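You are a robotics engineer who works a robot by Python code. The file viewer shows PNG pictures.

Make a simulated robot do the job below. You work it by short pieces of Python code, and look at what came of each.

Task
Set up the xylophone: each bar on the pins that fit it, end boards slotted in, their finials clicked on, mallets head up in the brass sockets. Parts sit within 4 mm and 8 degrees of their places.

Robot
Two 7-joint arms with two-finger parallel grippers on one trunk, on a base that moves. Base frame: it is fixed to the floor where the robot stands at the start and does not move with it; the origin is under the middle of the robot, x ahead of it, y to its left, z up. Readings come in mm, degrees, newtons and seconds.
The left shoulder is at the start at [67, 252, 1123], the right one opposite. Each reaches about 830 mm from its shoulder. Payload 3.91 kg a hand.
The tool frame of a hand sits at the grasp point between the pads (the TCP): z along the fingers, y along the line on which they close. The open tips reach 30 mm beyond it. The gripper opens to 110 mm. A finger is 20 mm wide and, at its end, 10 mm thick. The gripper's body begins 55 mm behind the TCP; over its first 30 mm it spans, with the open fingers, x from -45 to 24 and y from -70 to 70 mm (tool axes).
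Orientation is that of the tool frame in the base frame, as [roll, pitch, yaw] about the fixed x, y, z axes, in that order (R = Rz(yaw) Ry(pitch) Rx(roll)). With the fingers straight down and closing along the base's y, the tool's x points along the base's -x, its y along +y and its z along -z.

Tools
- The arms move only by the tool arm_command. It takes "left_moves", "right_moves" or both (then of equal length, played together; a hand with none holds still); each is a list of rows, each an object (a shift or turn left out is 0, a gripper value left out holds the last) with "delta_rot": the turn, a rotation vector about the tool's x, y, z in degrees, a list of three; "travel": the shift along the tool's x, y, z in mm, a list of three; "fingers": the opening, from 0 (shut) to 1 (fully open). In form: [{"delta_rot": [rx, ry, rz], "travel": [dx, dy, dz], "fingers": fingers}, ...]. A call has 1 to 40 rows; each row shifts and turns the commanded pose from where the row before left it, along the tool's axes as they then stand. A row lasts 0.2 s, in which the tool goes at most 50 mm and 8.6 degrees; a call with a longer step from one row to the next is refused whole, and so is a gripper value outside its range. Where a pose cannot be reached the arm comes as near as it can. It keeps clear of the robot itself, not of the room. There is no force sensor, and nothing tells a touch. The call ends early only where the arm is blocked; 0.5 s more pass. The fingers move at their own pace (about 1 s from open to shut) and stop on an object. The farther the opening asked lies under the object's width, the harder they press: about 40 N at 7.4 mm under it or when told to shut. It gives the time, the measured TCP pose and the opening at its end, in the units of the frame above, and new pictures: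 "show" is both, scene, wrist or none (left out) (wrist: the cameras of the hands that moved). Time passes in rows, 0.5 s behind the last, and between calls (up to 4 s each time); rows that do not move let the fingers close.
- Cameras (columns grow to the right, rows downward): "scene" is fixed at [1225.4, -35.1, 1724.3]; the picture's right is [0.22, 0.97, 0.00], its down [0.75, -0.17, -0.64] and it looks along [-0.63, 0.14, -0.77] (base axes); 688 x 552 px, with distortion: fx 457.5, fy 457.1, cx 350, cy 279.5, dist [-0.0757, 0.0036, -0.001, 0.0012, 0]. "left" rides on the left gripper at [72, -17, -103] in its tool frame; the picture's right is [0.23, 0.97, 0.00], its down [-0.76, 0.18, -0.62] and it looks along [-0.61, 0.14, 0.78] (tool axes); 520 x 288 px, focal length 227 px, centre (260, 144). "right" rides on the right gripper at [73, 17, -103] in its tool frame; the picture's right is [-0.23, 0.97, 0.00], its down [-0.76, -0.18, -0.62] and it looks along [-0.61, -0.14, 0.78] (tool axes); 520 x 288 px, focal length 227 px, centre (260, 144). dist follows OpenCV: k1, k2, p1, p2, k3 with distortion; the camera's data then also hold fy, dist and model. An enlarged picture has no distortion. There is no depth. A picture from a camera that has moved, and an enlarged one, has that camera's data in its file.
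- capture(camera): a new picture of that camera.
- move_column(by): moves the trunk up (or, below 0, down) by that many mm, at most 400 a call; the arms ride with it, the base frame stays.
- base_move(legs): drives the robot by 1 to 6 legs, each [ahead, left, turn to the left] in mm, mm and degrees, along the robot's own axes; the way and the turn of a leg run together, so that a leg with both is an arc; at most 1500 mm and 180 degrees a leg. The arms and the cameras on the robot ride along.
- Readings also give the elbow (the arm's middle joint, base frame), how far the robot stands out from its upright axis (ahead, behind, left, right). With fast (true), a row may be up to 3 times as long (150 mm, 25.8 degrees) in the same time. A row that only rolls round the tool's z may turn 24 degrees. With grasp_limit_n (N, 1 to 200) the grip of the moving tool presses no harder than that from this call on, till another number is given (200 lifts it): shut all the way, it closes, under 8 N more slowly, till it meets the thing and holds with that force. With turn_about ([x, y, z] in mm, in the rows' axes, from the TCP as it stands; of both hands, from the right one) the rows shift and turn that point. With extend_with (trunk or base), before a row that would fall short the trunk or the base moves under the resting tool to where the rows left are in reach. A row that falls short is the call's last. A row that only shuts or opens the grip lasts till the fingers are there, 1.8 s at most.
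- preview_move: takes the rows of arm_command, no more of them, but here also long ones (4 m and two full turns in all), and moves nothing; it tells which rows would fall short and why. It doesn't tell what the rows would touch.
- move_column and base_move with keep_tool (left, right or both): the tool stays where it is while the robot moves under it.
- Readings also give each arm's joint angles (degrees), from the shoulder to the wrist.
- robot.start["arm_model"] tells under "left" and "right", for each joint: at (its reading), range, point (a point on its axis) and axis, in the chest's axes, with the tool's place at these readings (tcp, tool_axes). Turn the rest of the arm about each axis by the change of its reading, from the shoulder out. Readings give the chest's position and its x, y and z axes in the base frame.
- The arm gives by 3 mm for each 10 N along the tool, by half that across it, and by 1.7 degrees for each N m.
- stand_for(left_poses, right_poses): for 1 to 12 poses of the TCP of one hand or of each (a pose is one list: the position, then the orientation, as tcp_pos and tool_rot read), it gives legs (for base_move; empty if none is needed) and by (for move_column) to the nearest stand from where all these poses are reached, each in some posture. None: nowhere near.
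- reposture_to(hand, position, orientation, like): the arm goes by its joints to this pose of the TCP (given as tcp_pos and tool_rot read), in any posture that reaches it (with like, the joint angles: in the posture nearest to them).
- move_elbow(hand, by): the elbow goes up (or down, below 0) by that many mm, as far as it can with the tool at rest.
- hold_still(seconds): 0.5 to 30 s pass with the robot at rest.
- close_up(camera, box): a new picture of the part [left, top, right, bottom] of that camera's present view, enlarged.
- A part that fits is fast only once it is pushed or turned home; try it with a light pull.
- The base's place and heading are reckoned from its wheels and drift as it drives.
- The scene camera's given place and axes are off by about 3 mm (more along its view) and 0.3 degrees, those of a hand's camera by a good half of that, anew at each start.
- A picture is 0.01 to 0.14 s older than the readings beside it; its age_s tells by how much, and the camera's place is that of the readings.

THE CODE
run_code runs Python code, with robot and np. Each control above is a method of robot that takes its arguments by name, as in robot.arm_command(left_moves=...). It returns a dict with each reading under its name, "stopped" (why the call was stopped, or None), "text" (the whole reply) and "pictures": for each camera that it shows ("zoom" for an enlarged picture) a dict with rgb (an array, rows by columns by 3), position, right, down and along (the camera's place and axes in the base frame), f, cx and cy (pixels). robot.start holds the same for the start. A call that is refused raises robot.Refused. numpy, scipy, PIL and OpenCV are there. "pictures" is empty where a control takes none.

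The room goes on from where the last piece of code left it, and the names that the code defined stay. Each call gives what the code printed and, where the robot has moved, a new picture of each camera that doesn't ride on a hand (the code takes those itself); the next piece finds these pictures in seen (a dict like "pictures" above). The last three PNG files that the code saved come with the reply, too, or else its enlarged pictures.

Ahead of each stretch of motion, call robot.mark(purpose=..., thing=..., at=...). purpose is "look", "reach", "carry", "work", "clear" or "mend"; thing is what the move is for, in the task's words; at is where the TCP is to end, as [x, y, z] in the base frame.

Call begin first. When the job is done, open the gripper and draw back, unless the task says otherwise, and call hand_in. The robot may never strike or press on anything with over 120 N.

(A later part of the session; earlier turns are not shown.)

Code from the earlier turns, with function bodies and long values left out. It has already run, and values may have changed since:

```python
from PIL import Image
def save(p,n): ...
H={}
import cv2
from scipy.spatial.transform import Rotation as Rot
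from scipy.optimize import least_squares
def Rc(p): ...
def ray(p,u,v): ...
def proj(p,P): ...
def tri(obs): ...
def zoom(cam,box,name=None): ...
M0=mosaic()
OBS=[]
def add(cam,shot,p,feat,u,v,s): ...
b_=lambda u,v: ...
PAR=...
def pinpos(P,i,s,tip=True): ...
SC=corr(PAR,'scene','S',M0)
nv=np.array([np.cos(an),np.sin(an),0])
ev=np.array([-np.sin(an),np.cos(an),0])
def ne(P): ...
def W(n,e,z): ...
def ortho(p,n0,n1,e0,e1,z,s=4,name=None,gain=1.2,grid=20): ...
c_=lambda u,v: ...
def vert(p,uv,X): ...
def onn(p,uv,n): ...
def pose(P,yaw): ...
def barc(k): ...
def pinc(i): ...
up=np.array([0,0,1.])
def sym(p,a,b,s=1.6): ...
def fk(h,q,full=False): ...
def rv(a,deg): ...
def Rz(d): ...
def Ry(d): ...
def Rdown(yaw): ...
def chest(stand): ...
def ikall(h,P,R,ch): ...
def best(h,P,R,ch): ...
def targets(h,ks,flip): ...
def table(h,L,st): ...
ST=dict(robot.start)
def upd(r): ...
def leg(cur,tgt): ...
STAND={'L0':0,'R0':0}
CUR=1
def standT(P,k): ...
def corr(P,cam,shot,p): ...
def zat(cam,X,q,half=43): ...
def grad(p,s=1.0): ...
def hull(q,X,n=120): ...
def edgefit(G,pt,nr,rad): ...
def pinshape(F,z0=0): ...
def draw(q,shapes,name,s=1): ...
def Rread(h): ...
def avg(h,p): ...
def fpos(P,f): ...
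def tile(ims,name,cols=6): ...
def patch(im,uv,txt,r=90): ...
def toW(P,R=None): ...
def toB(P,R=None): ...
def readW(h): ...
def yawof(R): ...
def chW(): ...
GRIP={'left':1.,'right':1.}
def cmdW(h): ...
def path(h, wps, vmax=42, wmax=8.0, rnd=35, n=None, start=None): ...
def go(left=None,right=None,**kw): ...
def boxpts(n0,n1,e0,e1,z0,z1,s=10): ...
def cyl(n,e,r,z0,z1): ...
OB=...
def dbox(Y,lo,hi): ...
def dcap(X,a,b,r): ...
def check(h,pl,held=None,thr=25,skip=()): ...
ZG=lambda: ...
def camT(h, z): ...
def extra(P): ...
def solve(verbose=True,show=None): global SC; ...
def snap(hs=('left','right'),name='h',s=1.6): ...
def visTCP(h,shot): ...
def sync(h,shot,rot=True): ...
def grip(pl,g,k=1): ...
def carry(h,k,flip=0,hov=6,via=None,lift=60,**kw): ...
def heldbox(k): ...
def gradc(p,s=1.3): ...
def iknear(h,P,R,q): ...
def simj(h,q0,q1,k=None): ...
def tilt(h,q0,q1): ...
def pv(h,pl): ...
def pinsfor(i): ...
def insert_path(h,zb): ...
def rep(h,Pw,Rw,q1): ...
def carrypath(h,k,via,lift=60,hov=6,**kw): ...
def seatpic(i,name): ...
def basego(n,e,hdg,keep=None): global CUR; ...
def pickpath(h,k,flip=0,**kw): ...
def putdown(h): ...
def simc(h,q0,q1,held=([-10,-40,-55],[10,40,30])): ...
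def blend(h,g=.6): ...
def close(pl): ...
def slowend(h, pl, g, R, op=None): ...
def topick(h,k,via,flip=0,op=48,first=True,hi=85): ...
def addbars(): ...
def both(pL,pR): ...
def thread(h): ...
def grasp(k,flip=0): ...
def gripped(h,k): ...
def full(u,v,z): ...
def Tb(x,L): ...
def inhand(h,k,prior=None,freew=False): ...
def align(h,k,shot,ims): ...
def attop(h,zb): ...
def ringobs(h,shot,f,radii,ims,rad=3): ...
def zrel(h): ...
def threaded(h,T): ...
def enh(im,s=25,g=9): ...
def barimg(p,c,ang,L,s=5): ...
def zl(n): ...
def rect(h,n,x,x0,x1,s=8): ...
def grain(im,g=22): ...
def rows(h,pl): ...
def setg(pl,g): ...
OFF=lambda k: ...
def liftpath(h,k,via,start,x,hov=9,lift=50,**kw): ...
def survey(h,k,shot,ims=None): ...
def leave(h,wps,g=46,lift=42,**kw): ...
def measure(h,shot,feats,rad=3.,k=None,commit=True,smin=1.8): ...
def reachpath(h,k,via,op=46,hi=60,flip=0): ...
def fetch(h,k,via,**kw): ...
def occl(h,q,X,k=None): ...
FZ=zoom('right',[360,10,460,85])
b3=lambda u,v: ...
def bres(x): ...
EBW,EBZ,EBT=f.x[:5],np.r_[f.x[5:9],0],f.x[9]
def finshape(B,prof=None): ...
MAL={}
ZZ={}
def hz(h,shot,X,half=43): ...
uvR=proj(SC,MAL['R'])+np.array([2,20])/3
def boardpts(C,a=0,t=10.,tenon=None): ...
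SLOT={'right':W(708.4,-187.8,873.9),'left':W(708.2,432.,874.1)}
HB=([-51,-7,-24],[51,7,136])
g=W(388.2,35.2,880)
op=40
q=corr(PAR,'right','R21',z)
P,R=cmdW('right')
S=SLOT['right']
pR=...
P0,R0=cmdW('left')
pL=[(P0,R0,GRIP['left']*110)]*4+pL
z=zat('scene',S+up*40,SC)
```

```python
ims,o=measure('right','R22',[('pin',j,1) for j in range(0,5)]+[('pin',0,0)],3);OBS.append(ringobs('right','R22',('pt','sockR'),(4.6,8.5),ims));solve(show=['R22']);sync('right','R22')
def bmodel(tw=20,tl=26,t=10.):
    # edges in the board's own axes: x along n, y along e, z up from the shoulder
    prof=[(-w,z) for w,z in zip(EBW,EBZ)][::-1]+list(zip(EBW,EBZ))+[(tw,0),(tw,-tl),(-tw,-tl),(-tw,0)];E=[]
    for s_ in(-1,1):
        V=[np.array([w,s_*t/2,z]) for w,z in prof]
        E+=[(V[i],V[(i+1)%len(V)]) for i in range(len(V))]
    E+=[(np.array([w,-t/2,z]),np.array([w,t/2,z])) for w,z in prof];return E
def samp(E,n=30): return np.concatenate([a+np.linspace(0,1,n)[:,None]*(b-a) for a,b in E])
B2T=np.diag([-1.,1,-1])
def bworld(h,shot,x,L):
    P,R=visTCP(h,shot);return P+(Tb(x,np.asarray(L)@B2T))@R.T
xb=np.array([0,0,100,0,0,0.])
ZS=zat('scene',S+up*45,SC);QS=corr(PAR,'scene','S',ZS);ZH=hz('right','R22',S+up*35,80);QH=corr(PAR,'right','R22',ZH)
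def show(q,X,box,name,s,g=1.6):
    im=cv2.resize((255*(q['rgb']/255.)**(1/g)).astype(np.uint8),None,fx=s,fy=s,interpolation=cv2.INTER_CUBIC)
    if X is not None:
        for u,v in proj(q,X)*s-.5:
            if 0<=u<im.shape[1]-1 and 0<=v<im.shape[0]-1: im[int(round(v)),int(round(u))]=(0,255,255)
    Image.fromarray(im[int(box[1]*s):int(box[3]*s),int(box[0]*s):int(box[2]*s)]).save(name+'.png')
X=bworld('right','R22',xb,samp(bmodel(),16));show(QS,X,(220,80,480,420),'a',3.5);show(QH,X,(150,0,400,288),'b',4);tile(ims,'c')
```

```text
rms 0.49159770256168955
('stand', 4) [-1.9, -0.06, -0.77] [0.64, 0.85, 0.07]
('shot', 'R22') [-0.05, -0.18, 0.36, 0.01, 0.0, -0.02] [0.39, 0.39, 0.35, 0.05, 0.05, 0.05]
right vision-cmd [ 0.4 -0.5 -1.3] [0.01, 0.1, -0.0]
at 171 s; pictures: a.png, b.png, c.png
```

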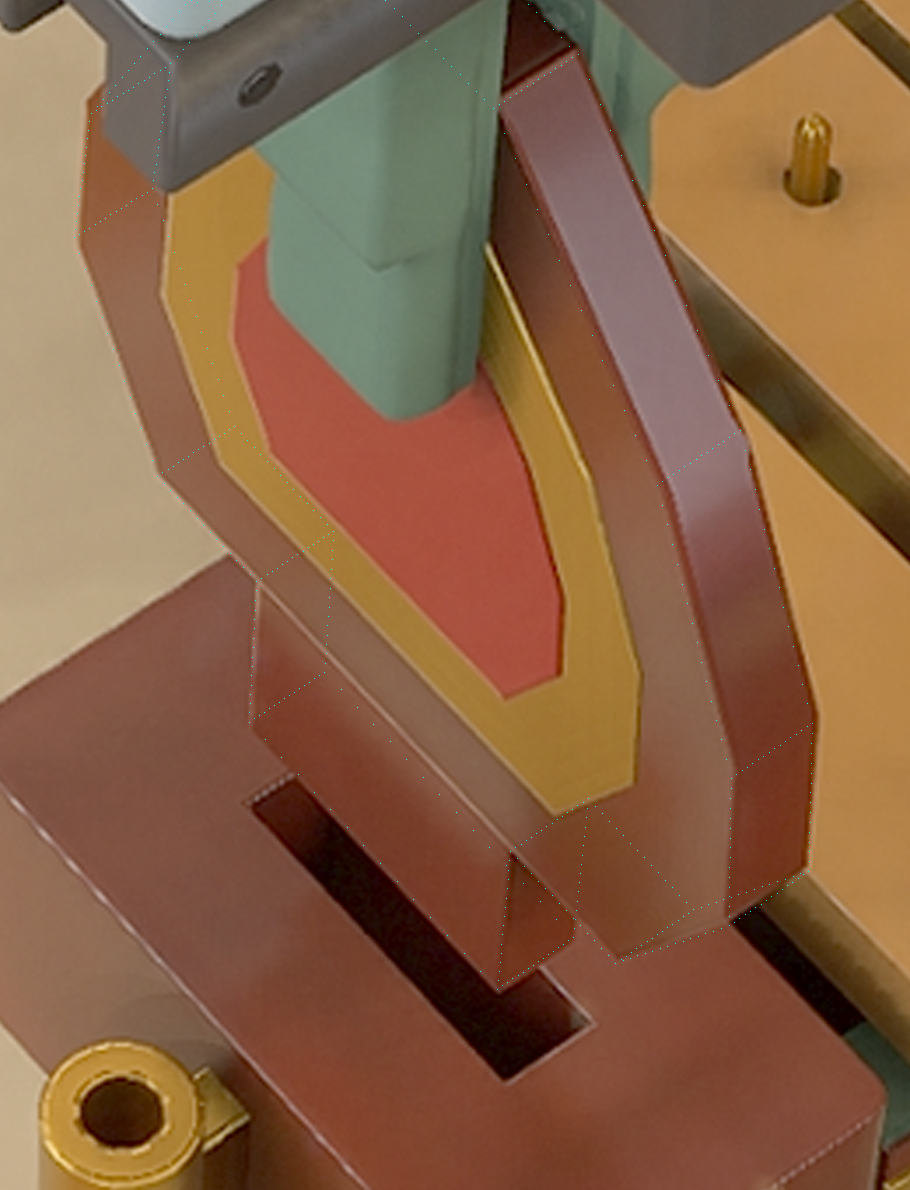

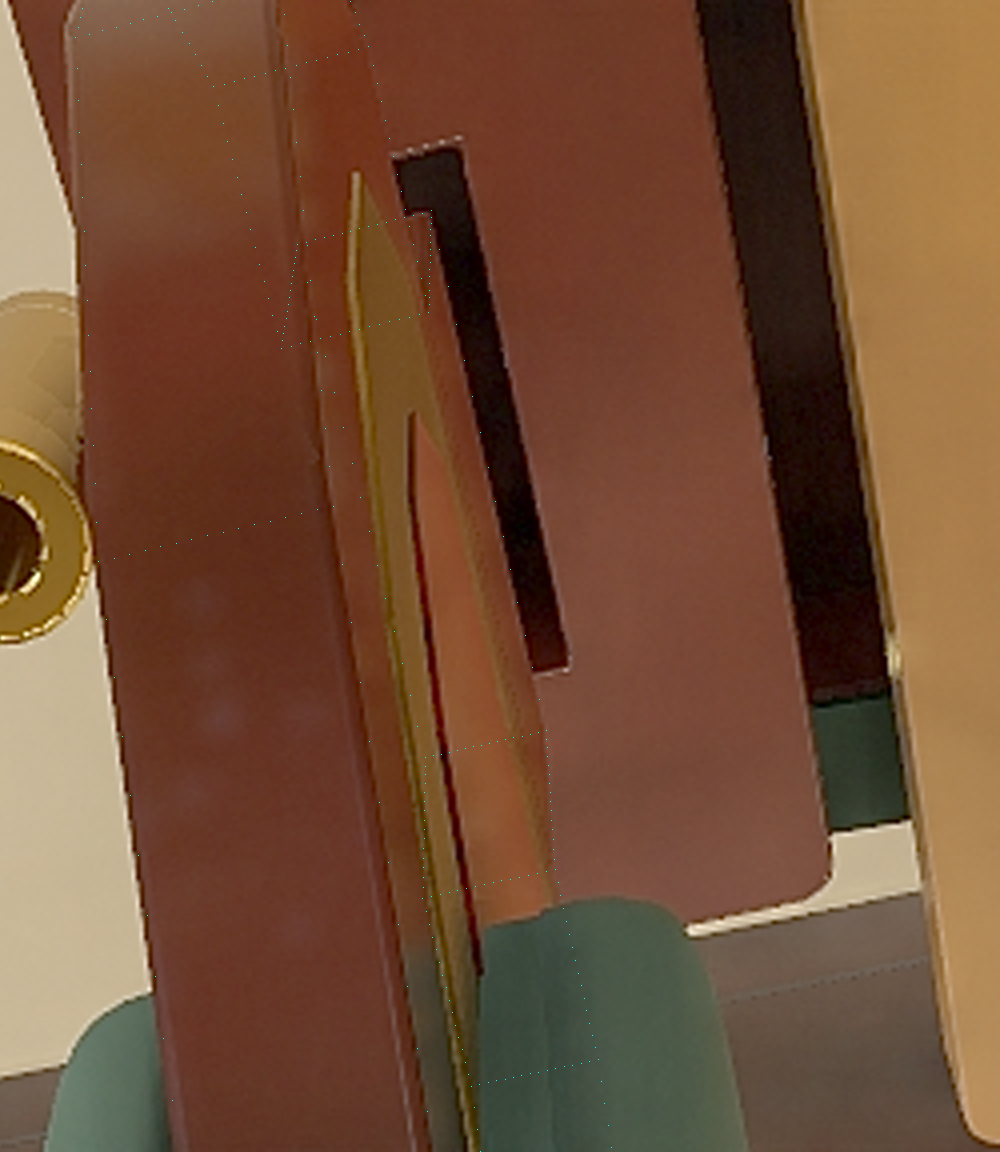

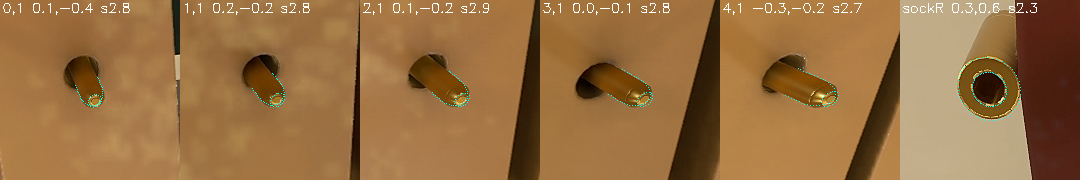

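```python
from matplotlib.path import Path as MP
```

```text
Traceback (most recent call last):
  File "code92", line 1, in <module>
    from matplotlib.path import Path as MP
ModuleNotFoundError: No module named 'matplotlib'
at 171 s; pictures: none, as the robot has not moved
```

```python
POLY=np.array([(-w,z) for w,z in zip(EBW,EBZ)][::-1]+list(zip(EBW,EBZ))+[(20,0),(20,-26),(-20,-26),(-20,0)],np.float32)
MASK=np.zeros((640,480),np.uint8);cv2.fillPoly(MASK,[np.round((POLY+[60,35])*4).astype(np.int32)],1);MASK=cv2.erode(MASK,np.ones((5,5),np.uint8))
def handhit(S,g):
    return any(dbox(S,*b)==0 for b in[([-11,g,-55],[11,g+16,31]),([-11,-g-16,-55],[11,-g,31]),([-24,-62,-125],[24,62,-54]),([-47,-20,-110],[-20,20,-58]),([-45,-45,-260],[45,45,-120])])
def normsearch(G,uv,nr,rad):
    d=np.array([-nr[1],nr[0]]);t=np.arange(-rad,rad,.1);sc=0
    for o in(-2,0,2):
        U=((uv+o*d)[None]+t[:,None]*nr-.5).astype(np.float32)[None];g=cv2.remap(G[0],U[...,0],U[...,1],cv2.INTER_CUBIC)*nr[0]+cv2.remap(G[1],U[...,0],U[...,1],cv2.INTER_CUBIC)*nr[1];sc=sc+np.linalg.norm(g[0],axis=1)
    i=np.argmax(sc);return (uv+t[i]*nr,sc[i]) if 0<i<len(t)-1 else (None,0)
def boardfit(h,shot,qs,x0):
    P,R=visTCP(h,shot);x=x0.copy();Gs=[grad(q,1.) for q in qs]
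    Wd=lambda x,L:P+Tb(x,np.asarray(L)@B2T)@R.T
    for rad in(1.8,.9):
        ob=[];dr=[[] for q in qs]
        for qi,q in enumerate(qs):
            Ct=R.T@(q['position']-P);Cb=((Ct-x[:3])@Rot.from_rotvec(x[3:6],degrees=True).as_matrix())@B2T
            for a,b in bmodel():
                Ln=np.linalg.norm(b-a)
                if Ln<11 and a[2]>-20: continue
                for f in np.linspace(.2,.8,max(2,int(Ln/(3 if a[2]<=0 and b[2]<=0 else 7)))):
                    L=a+f*(b-a);X=Wd(x,L);uv=proj(q,X)
                    if not(8<uv[0]<q['rgb'].shape[1]-8 and 8<uv[1]<q['rgb'].shape[0]-8) or X[2]<875: continue
                    u=(Cb-L)/np.linalg.norm(Cb-L);Sr=L+np.arange(.5,260,1.)[:,None]*u;m=np.abs(Sr[:,1])<4.6;ij=np.round((Sr[m][:,[0,2]]+[60,35])*4).astype(int);ij=ij[(ij[:,0]>=0)&(ij[:,0]<480)&(ij[:,1]>=0)&(ij[:,1]<640)]
                    if MASK[ij[:,1],ij[:,0]].any() or handhit(Tb(x,Sr@B2T),4.5): continue
                    d=proj(q,Wd(x,L+(b-a)/Ln))-uv;d/=np.linalg.norm(d);nr=np.array([d[1],-d[0]]);kk=q['f']/((X-q['position'])@q['along'])
                    m,sc=normsearch(Gs[qi],uv,nr,rad*kk)
                    if sc>.025: ob.append((q,L,m,nr,kk));dr[qi].append(m)
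        res=lambda x:np.r_[(x-x0)/[3,.5,3,.4,2,.5],[(proj(q,Wd(x,L))-m)@nr/kk/.3 for q,L,m,nr,kk in ob]]
        f=least_squares(res,x,loss='cauchy');x=f.x
    S=SLOT[h];Rb=R@Rot.from_rotvec(x[3:6],degrees=True).as_matrix()
    print('board in hand',x.round(2).tolist(),[len(d) for d in dr],'rms',np.sqrt(np.mean(f.fun**2)).round(2),'tenon end - slot',ne(Wd(x,[0,0,-26])-S).round(2).tolist(),'tilt/yaw',Rot.from_matrix(Rb@Rdown(205).T).as_rotvec(degrees=True).round(2).tolist())
    return x,[draw(q,[(np.array(d),(0,255,255))],None,2) for q,d in zip(qs,dr) if d]
def boardat(h,x,gap):   # TCP pose with the tenon's end `gap` over the slot's rim
    Rn=Rdown(205)@Rot.from_rotvec(x[3:6],degrees=True).as_matrix().T;return SLOT[h]+up*gap-Rn@Tb(x,np.array([0,0,-26.])@B2T),Rn
xbR,ims=boardfit('right','R22',[QS,QH],xb);Image.fromarray(ims[0][150:850,400:1000]).save('a.png')
```

```text
board in hand [-0.1, 0.23, 100.47, 0.84, -0.68, 0.38] [76, 42] rms 0.96 tenon end - slot [-0.07, -1.53, 16.48] tilt/yaw [-0.59, -0.73, -0.37]
at 171 s; pictures: a.png
```

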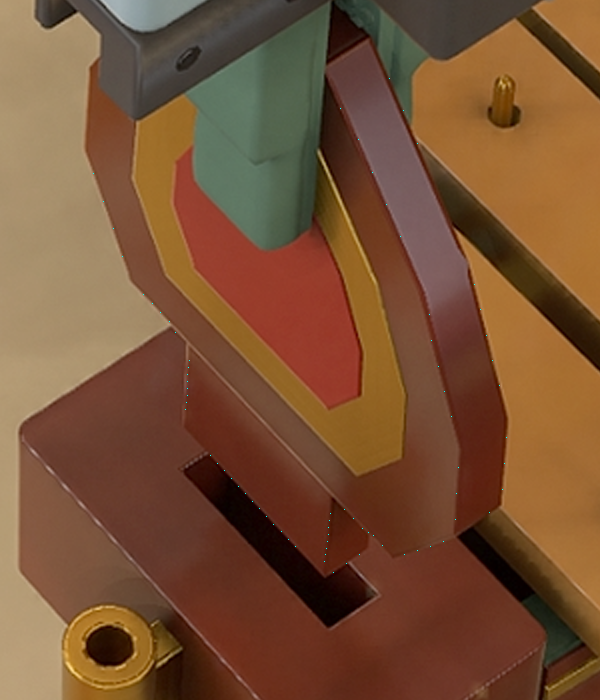

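```python
sA=lambda u,v:np.array([220+u/3.5,80+v/3.5]);hB=lambda u,v:np.array([150+u/4,v/4])
def slotc(h,sn,se): return SLOT[h]+nv*sn*21.2+ev*se*5.9
bs=np.mean([sA(*uv)-proj(QS,slotc('right',*c)) for uv,c in[((246,802),(-1,-1)),((297,772),(-1,1)),((596,1023),(1,1)),((507,1083),(1,-1))]],0)
bh=np.mean([hB(*uv)-proj(QH,slotc('right',*c)) for uv,c in[((462,137),(-1,1)),((570,669),(1,1))]],0);print(bs,bh)
def tres(y):
    C=SLOT['right']+W(*y[:3]);u=Rz(y[3])@nv;v=Rz(y[3])@ev;c=lambda a,b:C+u*a*y[4]+v*b*4.9
    r=[(proj(QS,c(*k))+bs-sA(*uv))/2.7 for k,uv in[((-1,-1),(251,722)),((1,-1),(498,991)),((1,1),(571,940))]]+[(proj(QH,c(-1,1))+bh-hB(430,211))/3.2]
    a,b=proj(QH,c(-1,1))+bh,proj(QH,c(1,1))+bh;d=(b-a)/np.linalg.norm(b-a);p=hB(533,675)-a;return np.r_[np.concatenate(r),(p[0]*d[1]-p[1]*d[0])/3.2]
f=least_squares(tres,[0,0,16,0,20]);print(f.x.round(2).tolist(),f.fun.round(2).tolist())
print('nominal',ne(bworld('right','R22',xb,[0,0,-26])-SLOT['right']).round(2).tolist(),Rot.from_matrix(visTCP('right','R22')[1]@Rdown(205).T).as_rotvec(degrees=True).round(2).tolist())
```

```text
[-2.   1.4] [0.1 0.2]
[-0.22, -1.09, 17.66, -0.03, 20.2] [-0.54, -0.0, -0.12, 0.02, 0.06, 0.04, 0.34, 0.23, -0.21]
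nominal [-0.48, -1.38, 16.95] [-0.12, 0.24, 0.01]
at 171 s; pictures: none, as the robot has not moved
```

```python
xbR=np.array([-.2,.05,99.8,0,-.1,0])
STAND['L14']=CUR;ims=[];a=ringobs('left','L14',('pt','fin2'),(2.,),ims,2);b=ringobs('left','L14',('pt','peg2'),(1.3,.9),ims,2);tile(ims,'a')
ZM=hz('left','L14',MAL['L']-5*up,60);ZMh=hz('left','L14',W(389,225,778.6),43)
z=hz('left','L14',W(375,135,850),110);q=corr(PAR,'left','L14',z)
tile([draw(q,[(proj(q,boardpts(W(389,134.9,779),-.4)),(0,255,255))],None),draw(ZM,[],None),draw(ZMh,[],None)],'b',3)
```

```text
at 171 s; pictures: a.png, b.png
```

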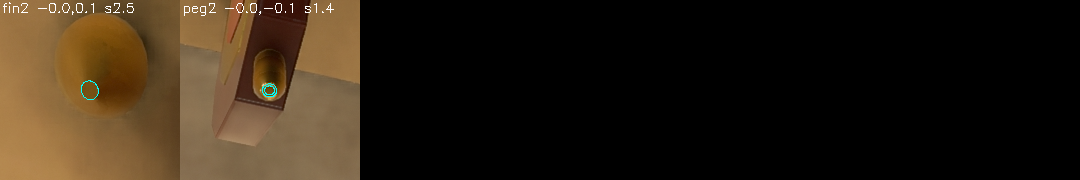

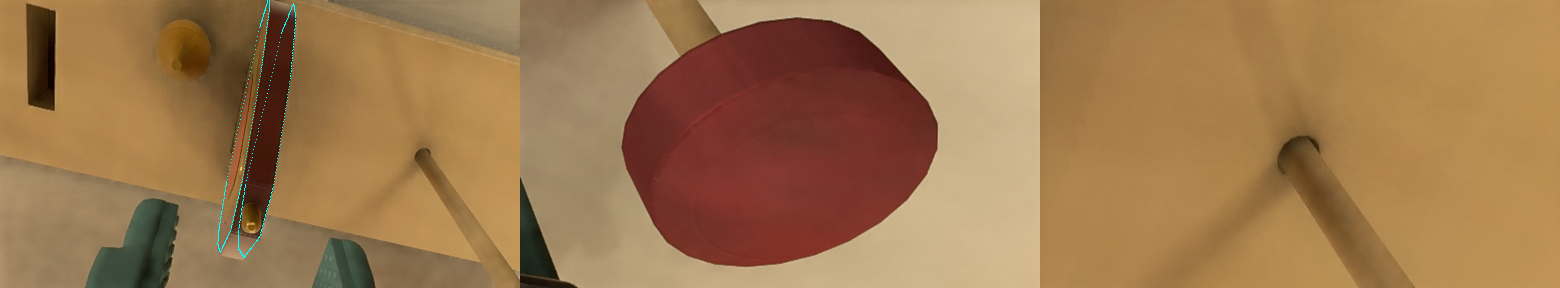

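```python
OBS.extend([a,b])
for nm,z,p,s_ in[('malL',ZM,(273.5,165),proj(SC,MAL['L'])+[0,.7]),('holeL',ZMh,(259,155),c_(1037,188))]:
    add('left','L14',z,('pt',nm),*p,3 if nm=='malL' else 1);add('scene','S',M0,('pt',nm),*s_,1.5 if nm=='malL' else .7);PAR[('pt',nm)]=tri([(corr(PAR,'left','L14',z),*p),(SC,*s_)])[0]
solve(show=['L14']);sync('left','L14');print([(n_,ne(PAR[('pt',n_)])) for n_ in('malL','holeL','peg2','fin2')])
t=camT('right',H['right'])
for uv in((202,497),(1030,365)): o_,d_=ray(t,uv[0]/2.4,uv[1]/2.4);print('rail corner',o_+d_*(-55-o_[2])/d_[2])
for uv in((105,638),(1157,503)): o_,d_=ray(t,uv[0]/2.4,uv[1]/2.4);print('rail top corner',o_+d_*(22-o_[0])/d_[0])
```

```text
rms 0.48731367657496977
('stand', 4) [-1.94, -0.08, -0.76] [0.63, 0.79, 0.06]
('shot', 'L14') [-0.08, 0.01, 0.2, 0.0, 0.0, -0.0] [0.41, 0.41, 0.48, 0.05, 0.05, 0.05]
left vision-cmd [-0.1 -0.5  0.3] [-0.09, 0.06, 0.14]
[('malL', array([389.7, 223.4, 951. ])), ('holeL', array([389.8, 225. , 779. ])), ('peg2', array([389. , 135. , 903.3])), ('fin2', array([367.7,  99.5, 819.3]))]
rail corner [ 22.2 -55.3 -55. ]
rail corner [ 22.1  55.3 -55. ]
rail top corner [ 22.  -54.9 -74.4]
rail top corner [ 22.   55.6 -73.7]
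at 171 s; pictures: none, as the robot has not moved
```

```python
OB['malL']=np.r_[cyl(389.8,224.5,4,778,938),cyl(389.7,223.4,19,939,952)]
g=W(389,135,879.5);R=Rdown(204.6);op=40
pL=setg(path('left',[(g+up*50,R),(g+up*8,None)],vmax=22,rnd=8),op)+[(g+up*2,R,op),(g,R,op),(g,R,op),(g,R,0)]
T,Rn=boardat('right',xbR,2.5);pR=[(T+up*9,Rn,0),(T+up*3,Rn,0),(T,Rn,0)]
robot.mark(purpose='carry',thing='end boards',at=toB(boardat('right',xbR,-26)[0]).round().tolist())
r=both(pL,pR);blend('left')
def boardlook(h,shot,x,feats):
    ims,o=measure(h,shot,feats,3);OBS.append(ringobs(h,shot,('pt','sockR' if h=='right' else 'sockL'),(4.6,8.5),ims));solve(show=[shot]);sync(h,shot)
    S=SLOT[h];qs=corr(PAR,'scene','S',zat('scene',S+up*35,SC));qh=corr(PAR,h,shot,hz(h,shot,S+up*20,70))
    print('tenon end - slot',ne(bworld(h,shot,x,[0,0,-26])-S).round(2).tolist(),Rot.from_matrix(visTCP(h,shot)[1]@Rot.from_rotvec(x[3:6],degrees=True).as_matrix()@Rdown(205).T).as_rotvec(degrees=True).round(2).tolist())
    X=bworld(h,shot,x,samp(bmodel(),16));u,v=proj(qs,S);show(qs,X,(max(u-100,0),max(v-130,0),u+110,v+80),'a',4.5);u,v=proj(qh,S);show(qh,X,(max(u-90,0),0,u+90,288),'b',3.5);tile(ims,'c');return qs,qh
qs,qh=boardlook('right','R23',xbR,[('pin',j,1) for j in range(0,5)]+[('pin',0,0)])
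```

```text
every row is in reach
left t 173.5 at [389.7 134.6 879.4] err [ 0.7 -0.4 -0.1] [0.18, 0.08, -0.36] grip 9.5 q [113.8, 20.4, -95.2, 123.9, 82.7, -87.0, 103.1] elb [ 432.9  439.8 1092.8]
right t 173.5 at [ 707.2 -186.9 1003.9] err [-1.2  0.9  1.7] [-0.18, 0.14, 0.04] grip 9.5 q [122.5, 28.4, -83.4, 52.5, -92.1, 99.4, -155.7] elb [ 419.6 -284.5 1145.3]
rms 0.4859634834871213
('stand', 4) [-1.83, 0.03, -0.77] [0.61, 0.78, 0.06]
('shot', 'R23') [0.36, 0.34, -0.49, 0.01, -0.01, -0.02] [0.36, 0.36, 0.35, 0.05, 0.05, 0.04]
right vision-cmd [-0.2  0.2  0.5] [-0.08, 0.19, -0.03]
tenon end - slot [-0.56, 0.27, 3.0] [-0.08, 0.19, -0.04]
at 174 s; pictures: scene, a.png, b.png, c.png
```

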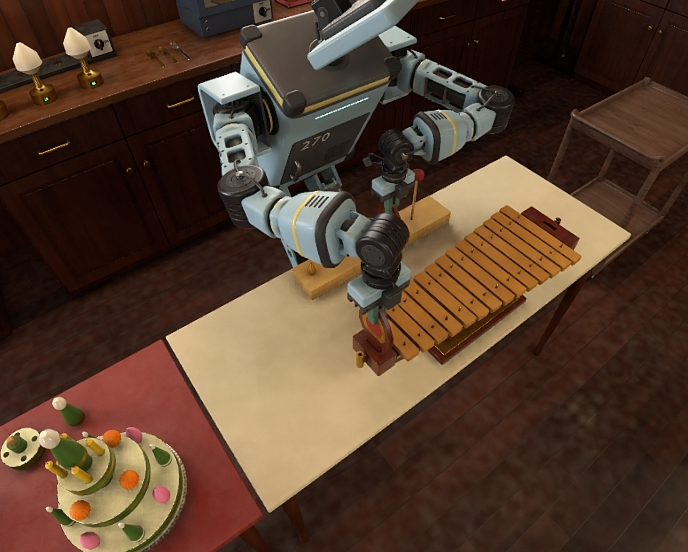

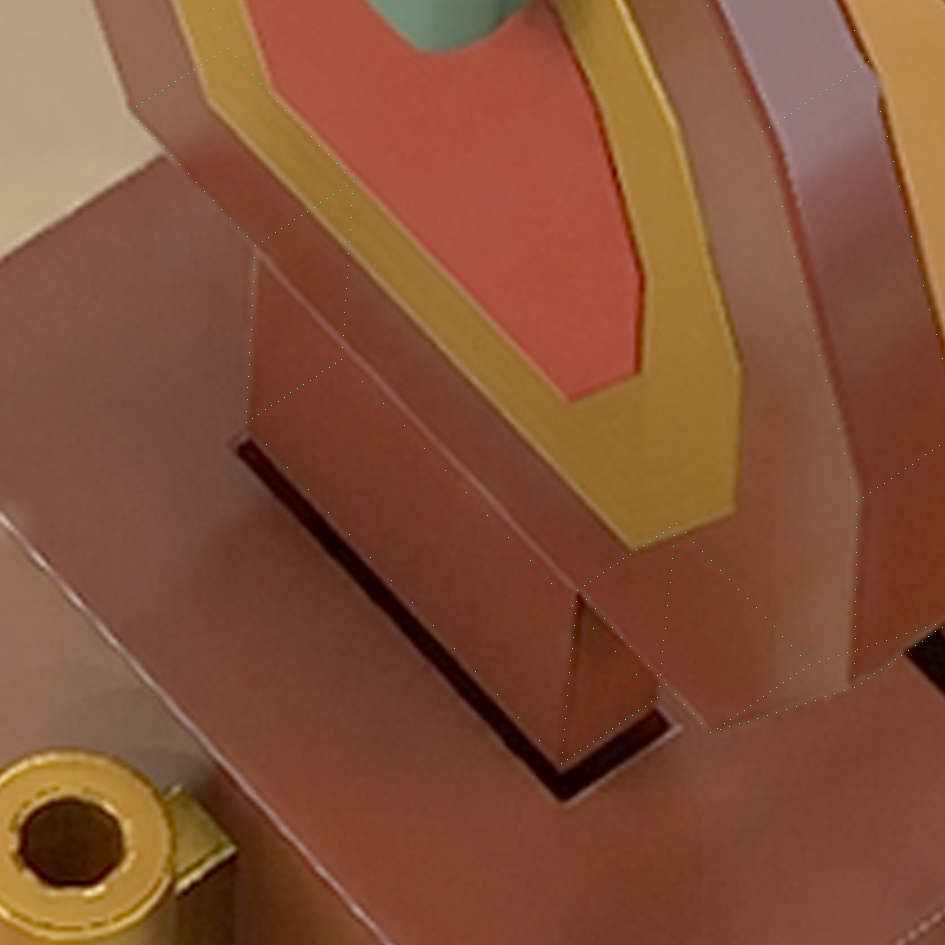

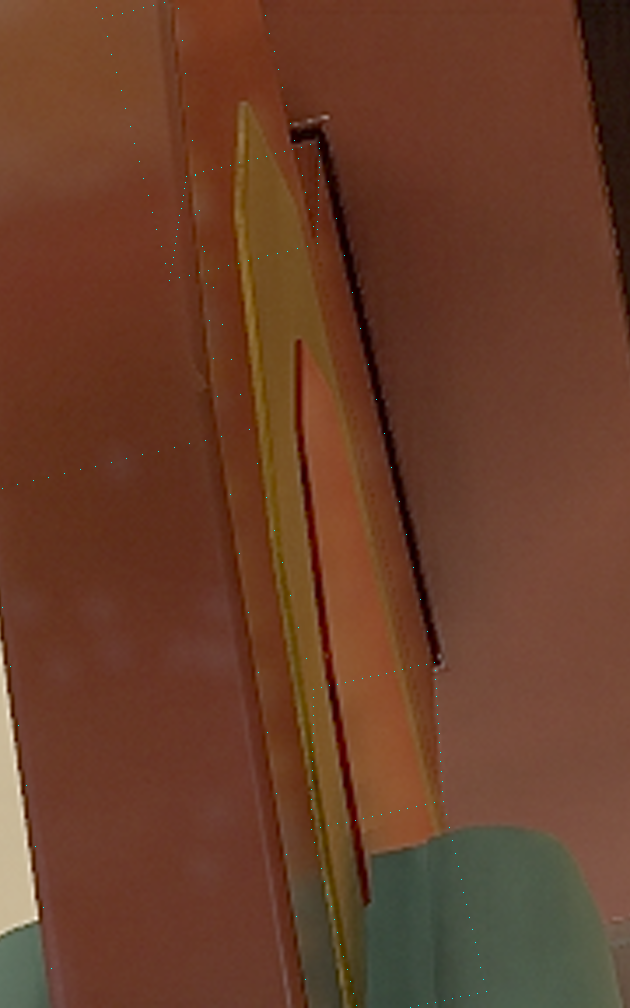

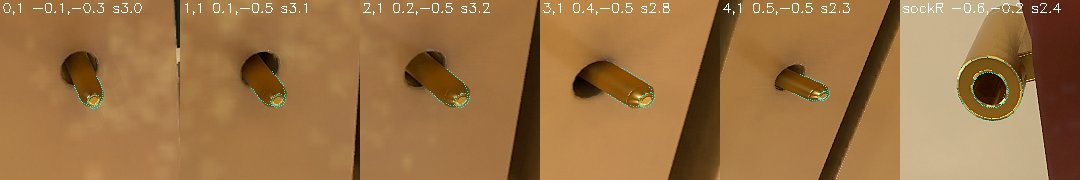

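```python
def bpath(h,x,gaps): return [(*boardat(h,x,g_),0) for g_ in gaps]
pR=bpath('right',xbR,[1.5,-1,-4,-7]);robot.mark(purpose='work',thing='end boards',at=toB(boardat('right',xbR,-26)[0]).round().tolist())
r=go(right=pR);e=readW('right')[0]-pR[-1][0];z=zat('scene',SLOT['right']+up*35,SC);q=corr(PAR,'scene','S',z)
P,R=readW('right');show(q,pR[-1][0]+Tb(xbR,samp(bmodel(),16)@B2T)@pR[-1][1].T,(200,100,480,420),'a',3)
print(e)
```

```text
right t 174.6 at [ 707.4 -187.9  993.8] err [-1.  -0.1  1.1] [0.3, -0.41, 0.13] grip 9.5 q [121.6, 29.3, -83.4, 54.3, -92.5, 98.0, -154.9] elb [ 416.8 -292.5 1140.1]
[-0.9 -0.5  1.1]
at 175 s; pictures: scene, a.png
```

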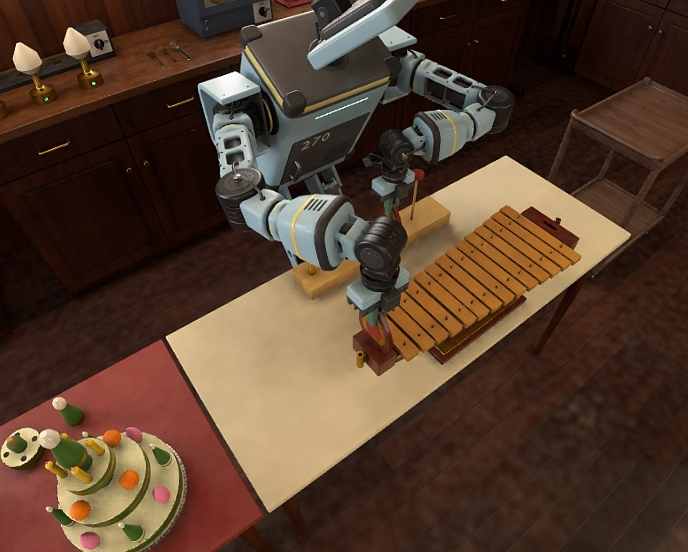

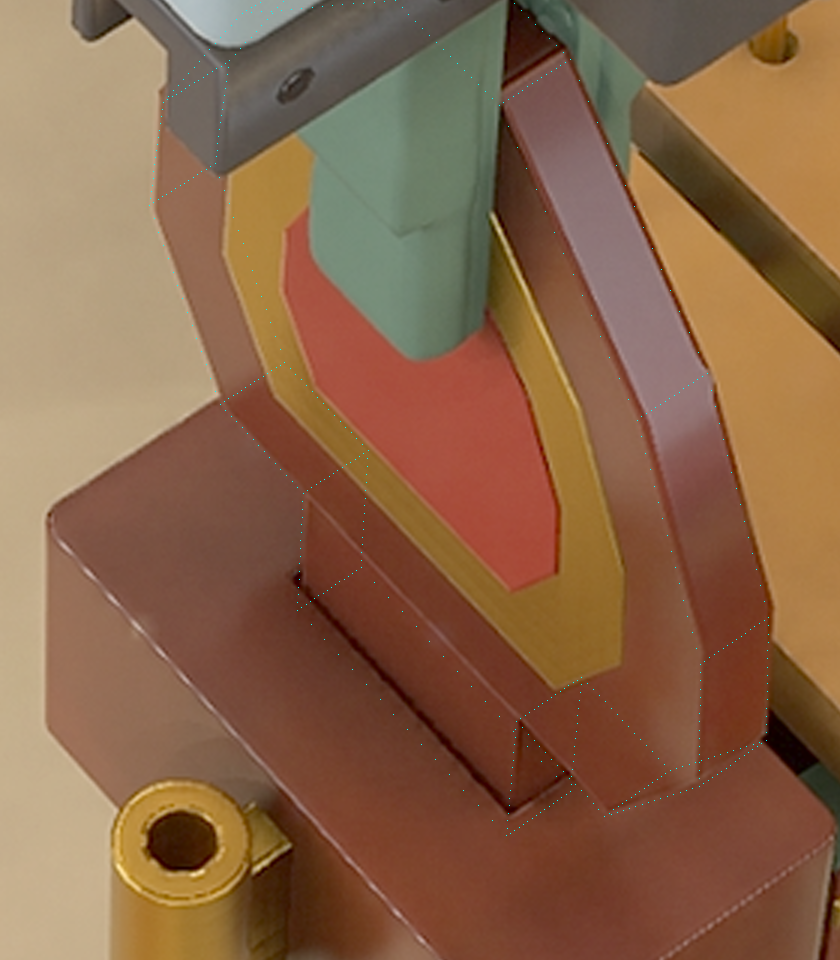

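```python
OB.pop('eb2');pR=bpath('right',xbR,[-12,-18,-23,-26.5,-28.5])
P,R=cmdW('left');S=SLOT['left']
pL=[(P+up*d,R,0) for d in(2,8,18)]+setg(path('left',[(P+up*62,None),(W(480,150,990),205),(W(570,380,1034),None),(S+up*160,None),(S+up*142,None)],start=(P+up*18,R),rnd=30),0);check('left',pL,([-51,-7,-24],[51,7,127]),skip=('holder',))
robot.mark(purpose='carry',thing='end boards',at=toB(pL[-1][0]).round().tolist())
r=both(pL,pR);blend('left')
z=zat('scene',SLOT['right']+up*35,SC);q=corr(PAR,'scene','S',z);show(q,SLOT['right']+samp(bmodel(),16)@np.array([nv,ev,up]),(200,100,480,420),'d',3)
xbL=np.array([0,0,100.4,0,0,0.])
qs,qh=boardlook('left','L15',xbL,[('pin',j,1) for j in range(9,14)]+[('pin',13,0)])
```

```text
left 18 rows; margin 14 q [128.7  30.9 -95.2  49.   96.6 -96.   17.8] elbow [ 408.8  496.9 1170.7] close: {('malL', 'body'): (0, 0), ('fin2', 'held'): (17, 3), ('bars', 'held'): (12, 10), ('pins', 'held'): (15, 13), ('blkL', 'held'): (15, 17)}
every row is in reach
left t 178.7 at [ 707.2  432.  1018.2] err [-1.   0.   2.1] [-0.05, -0.13, 0.23] grip 9.4 q [123.8, 31.1, -84.6, 49.0, 88.2, -99.6, 18.0] elb [ 411.1  497.7 1157.3]
right t 178.7 at [ 707.9 -188.3  973.4] err [-0.5 -0.4  2.2] [0.21, -0.45, 0.03] grip 9.5 q [119.2, 29.5, -83.9, 54.7, -93.1, 95.7, -154.8] elb [ 415.9 -290.7 1134.6]
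rms 0.4894606703990475
('stand', 4) [-1.88, -0.26, -0.73] [0.61, 0.73, 0.06]
('shot', 'L15') [-0.3, 0.38, -0.16, 0.0, 0.0, 0.04] [0.44, 0.39, 0.36, 0.05, 0.05, 0.05]
left vision-cmd [-0.2  1.   0.6] [0.19, 0.04, 0.15]
tenon end - slot [-1.01, 1.51, 17.5] [0.16, -0.04, 0.33]
at 179 s; pictures: scene, a.png, b.png, c.png
```

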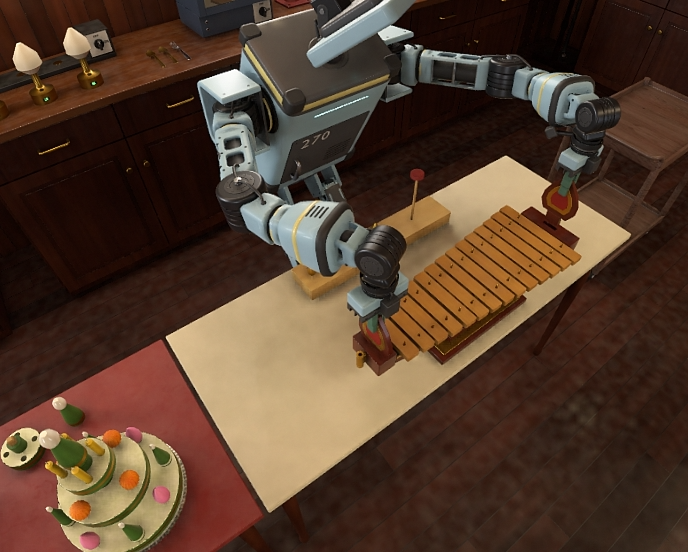

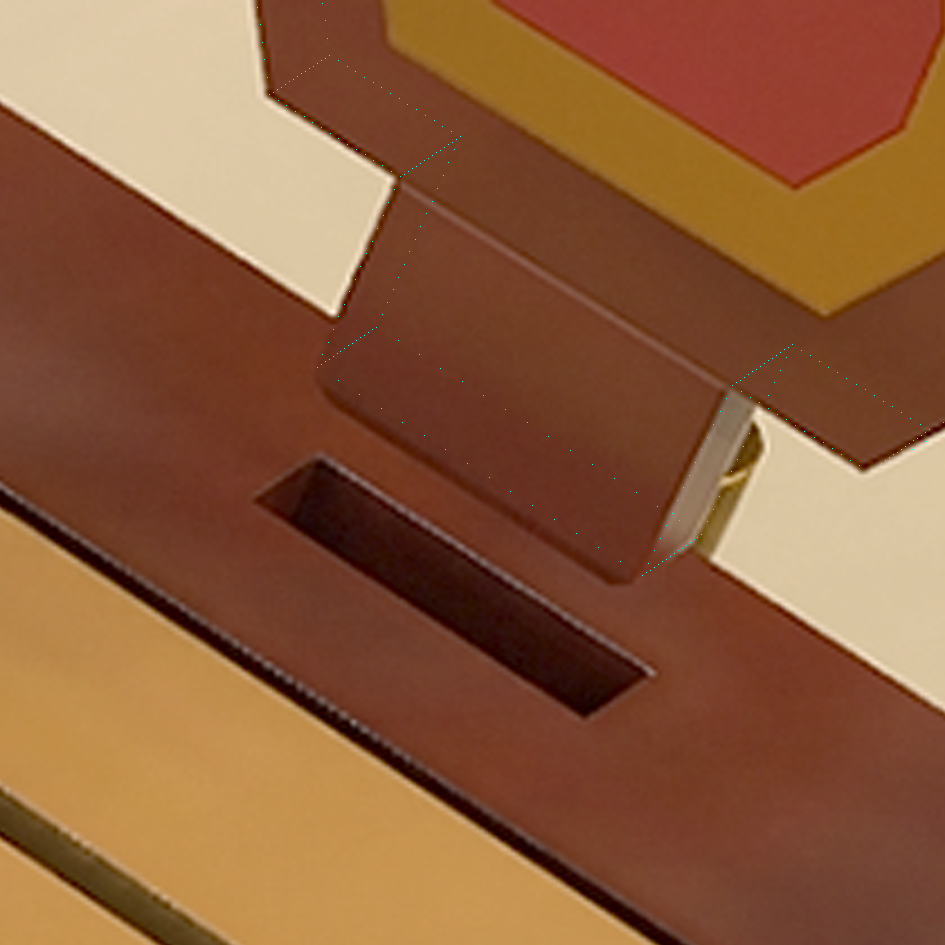

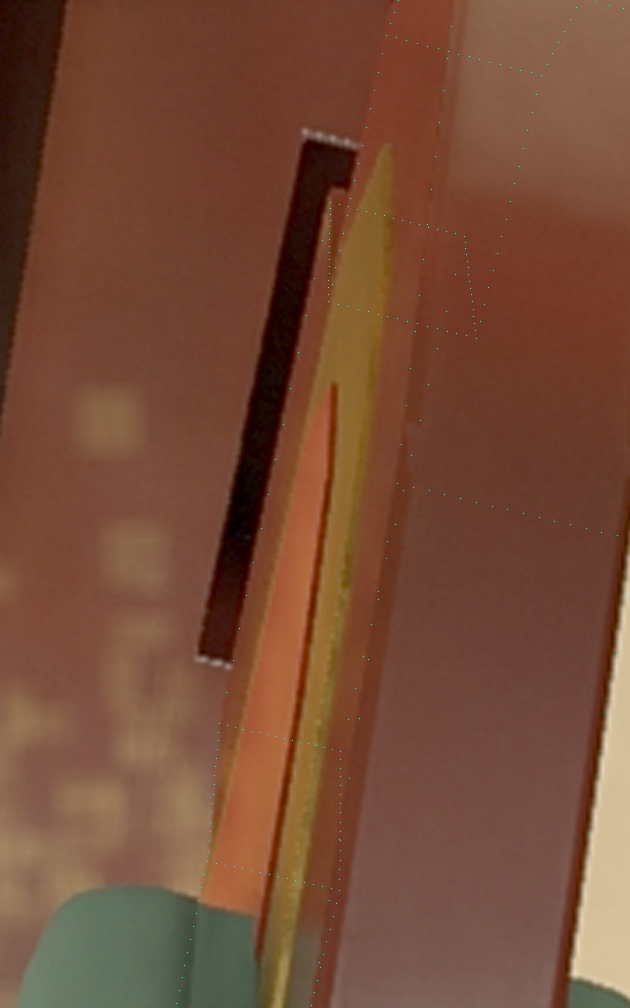

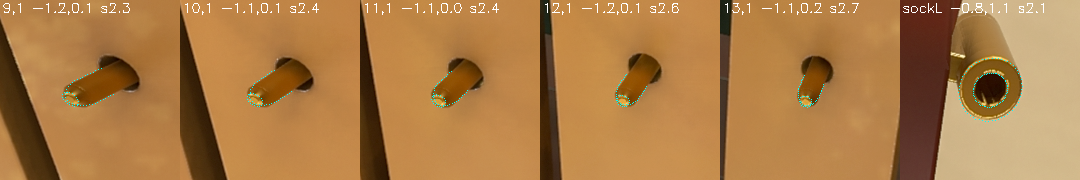

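View /workdir/runs/start0/d.png

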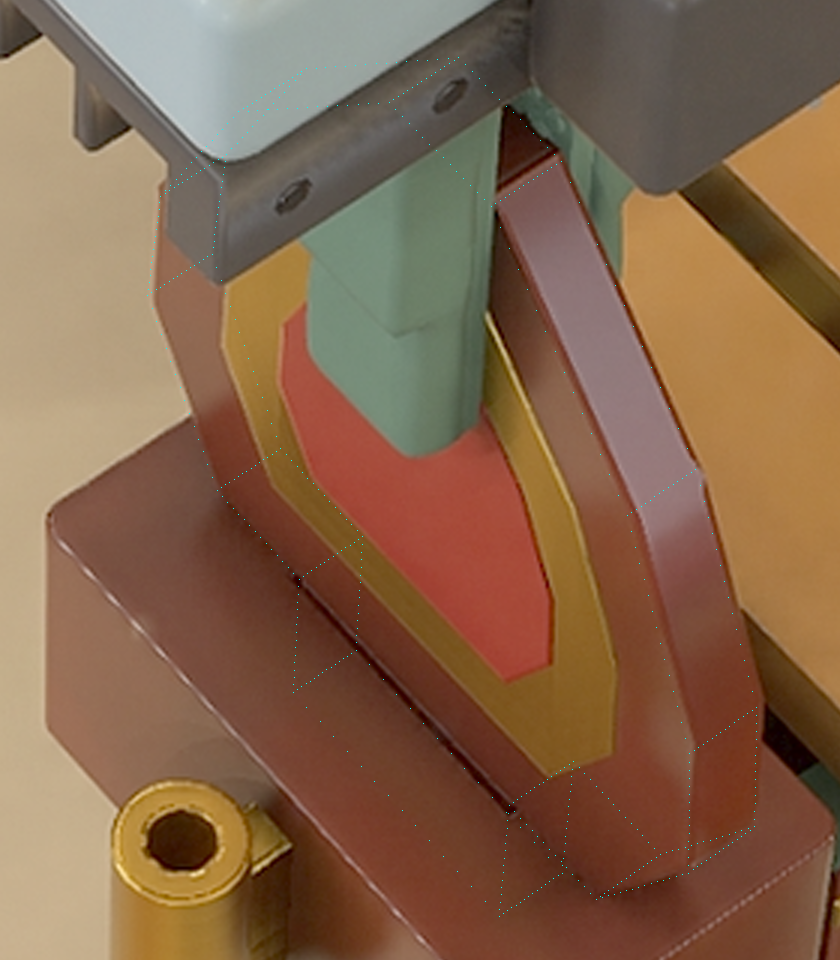

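```python
def check(h,pl,held=None,thr=25,skip=()):
    ch=chW();q=np.array(ST[h+'_joint angles']);s=1 if h=='left' else -1;S=ch[0]+ch[1]@np.array([20,252.*s,0]);res={};mm=99
    for j,(P,R,g) in enumerate(pl):
        r=ikall(h,P,R,ch)
        if r is None: print('unreachable',j);continue
        Q,mg,el=r;i=np.argmin(((Q-q)**2).sum(1)+200*np.maximum(0,5-mg.min(1))+.05*(el[:,2]-(P[2]+200))**2);q=Q[i];mm=min(mm,mg[i].min());w=P-190*R[:,2];E=el[i]
        for k,X in OB.items():
            if k in skip: continue
            Y=(X-P)@R;D=dict(fing=min(dbox(Y,[-10,g/2,-55],[10,g/2+15,30]),dbox(Y,[-10,-g/2-15,-55],[10,-g/2,30])),body=min(dbox(Y,[-25,-61,-125],[27,61,-55]),dbox(Y,[-47,-21,-112],[0,21,-55])),cam=dbox(Y,[40,-17*s-25,-140],[100,-17*s+25,-85]),wrist=min(dcap(X,P-140*R[:,2],w,47),dcap(X,w,w+up*.1,66)),fore=dcap(X,w+(E-w)*.3,E,82),upper=dcap(X,S,E,60))
            if held is not None: D['held']=dbox(Y,*held)
            for a,d in D.items():
                if d<thr and d<res.get((k,a),(99,))[0]: res[(k,a)]=(round(float(d)),j)
    print(h,len(pl),'rows; margin',round(mm),'q',q,'elbow',ne(E),'close:',res)
OB['ebR']=np.r_[boardpts(SLOT['right'])[::3],cyl(708.4,-187.8,3,985,999)]
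blend('right',1.);FR=PAR[('pt','finR')];gF=np.r_[FR[:2],812.5];RF=Rdown(250)
pR=leave('right',[(W(560,-190,1020),225),(gF+up*110-ev*8,RF),(gF+up*50,None)],g=42,lift=72,rnd=30);check('right',pR);check('right',[(gF+up*d,RF,42) for d in(40,20,0)])
print(pv('right',pR+[(gF+up*25,RF,42),(gF,RF,42)]))
xbL=np.array([.1,0,100.8,0,0,0.]);pL=bpath('left',xbL,[12,8,6])
robot.mark(purpose='carry',thing='end boards',at=toB(boardat('left',xbL,-26)[0]).round().tolist())
r=both(pL,pR);blend('right')
qs,qh=boardlook('left','L16',xbL,[('pin',j,1) for j in range(9,14)]+[('pin',13,0)])
```

```text
right 15 rows; margin 4 q [ 101.4   61.6  -87.8  138.9 -104.6   87.8 -147.3] elbow [ 291.3 -430.9 1071.9] close: {('ebR', 'fing'): (16, 1), ('malR', 'body'): (15, 14), ('finR', 'fing'): (15, 14)}
right 3 rows; margin 6 q [  92.6   60.4  -88.5  135.6 -113.5   84.7 -148.7] elbow [ 286.3 -427.1 1042.7] close: {('malR', 'body'): (15, 2), ('finR', 'fing'): (9, 0), ('malR', 'wrist'): (14, 2), ('holder', 'fing'): (4, 2)}
every row is in reach
every row is in reach
left t 182.1 at [ 708.5  430.8 1006.7] err [ 0.2 -1.2 -0.2] [0.13, -0.05, -0.23] grip 9.4 q [124.4, 31.3, -87.0, 49.6, 89.9, -98.0, 18.0] elb [ 412.1  495.  1154.9]
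right t 182.1 at [ 383.9 -136.7  863.7] err [-1.1  0.9  1.2] [-0.06, 0.13, -0.23] grip 42.1 q [104.5, 61.3, -90.1, 139.4, -103.4, 87.1, -146.2] elb [ 293.6 -430.5 1075.2]
rms 0.5059374748586751
('stand', 4) [-1.9, -0.44, -0.7] [0.6, 0.71, 0.05]
('shot', 'L16') [-0.31, 0.33, 0.19, -0.02, -0.01, 0.04] [0.4, 0.37, 0.37, 0.05, 0.05, 0.05]
  out L16 ('pin', 9, 1) [-3.   1.8]
left vision-cmd [-0.  -0.6  0.2] [0.12, -0.15, -0.18]
tenon end - slot [0.13, -0.35, 6.16] [0.12, -0.15, -0.16]
at 182 s; pictures: scene, a.png, b.png, c.png
```

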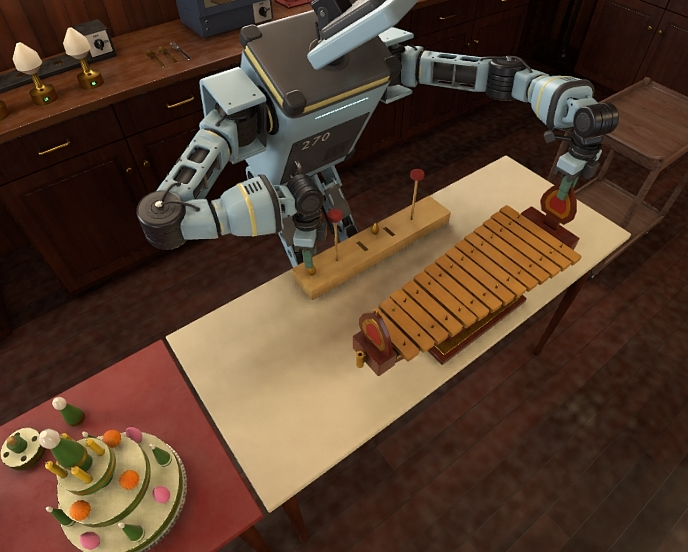

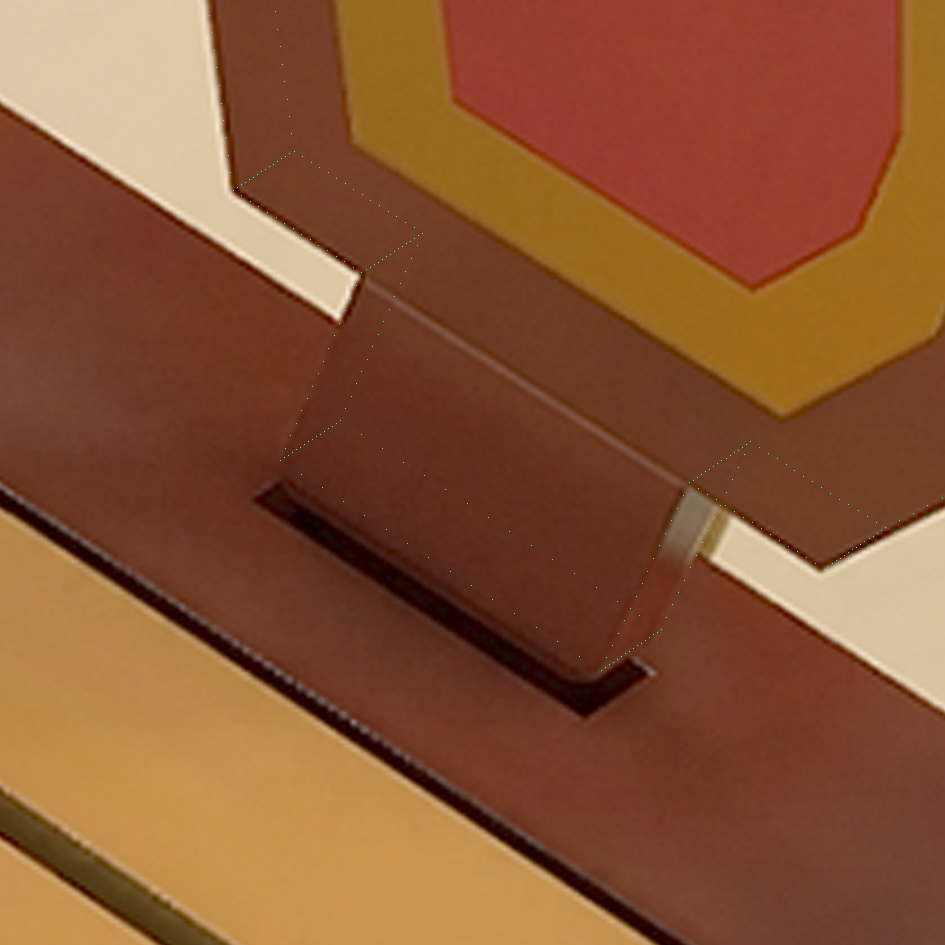

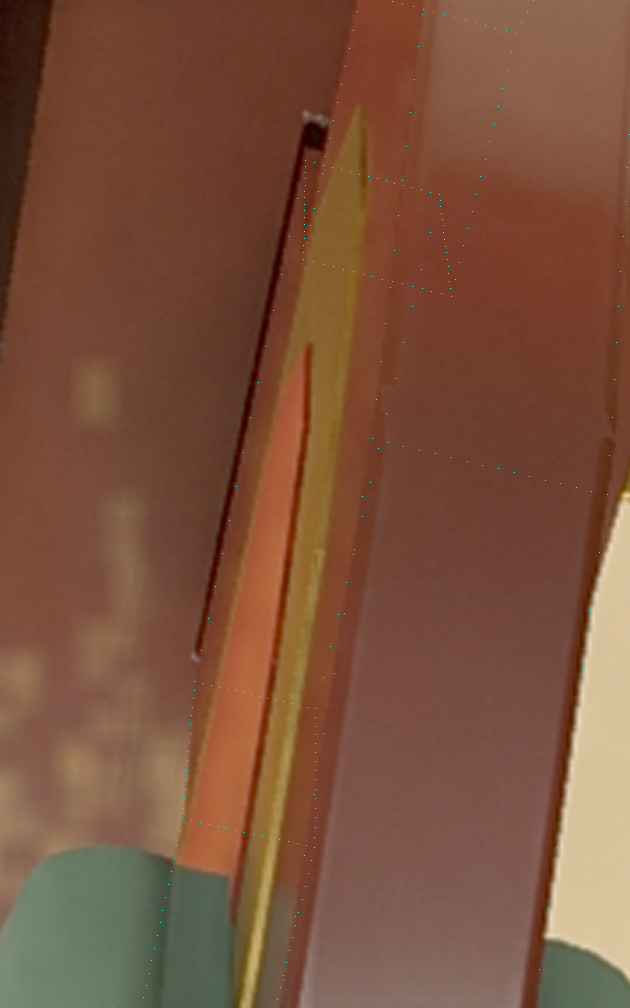

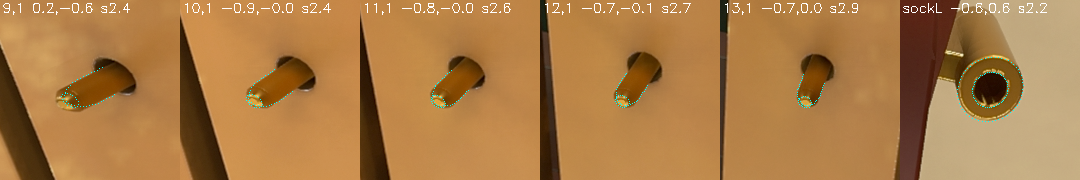

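```python
H['right']=robot.capture(camera='right')['pictures']['right'];STAND['R24']=CUR;ims=[]
o=ringobs('right','R24',('pt','finR'),(2.,),ims,3);OBS.append(o);solve(show=['R24']);sync('right','R24')
z=hz('right','R24',FR-20*up,60);q=corr(PAR,'right','R24',z);FP=[(0,7.6),(6,10.8),(14,12.),(27,8.),(41,2)]
tile([draw(q,[(hull(q,finshape(np.r_[FR[:2],778.6]),200)[0],(0,255,255))],None,2)],'a',1);tile(ims,'b',1);snap(('right',))
```

```text
rms 0.5044989242493078
('stand', 4) [-1.87, -0.5, -0.7] [0.6, 0.7, 0.05]
('shot', 'R24') [0.2, -0.28, -0.06, -0.01, -0.0, -0.0] [0.37, 0.4, 0.56, 0.05, 0.05, 0.05]
right vision-cmd [-0.2  0.7 -0.2] [0.01, 0.05, -0.03]
at 182 s; pictures: a.png, b.png, h.png
```

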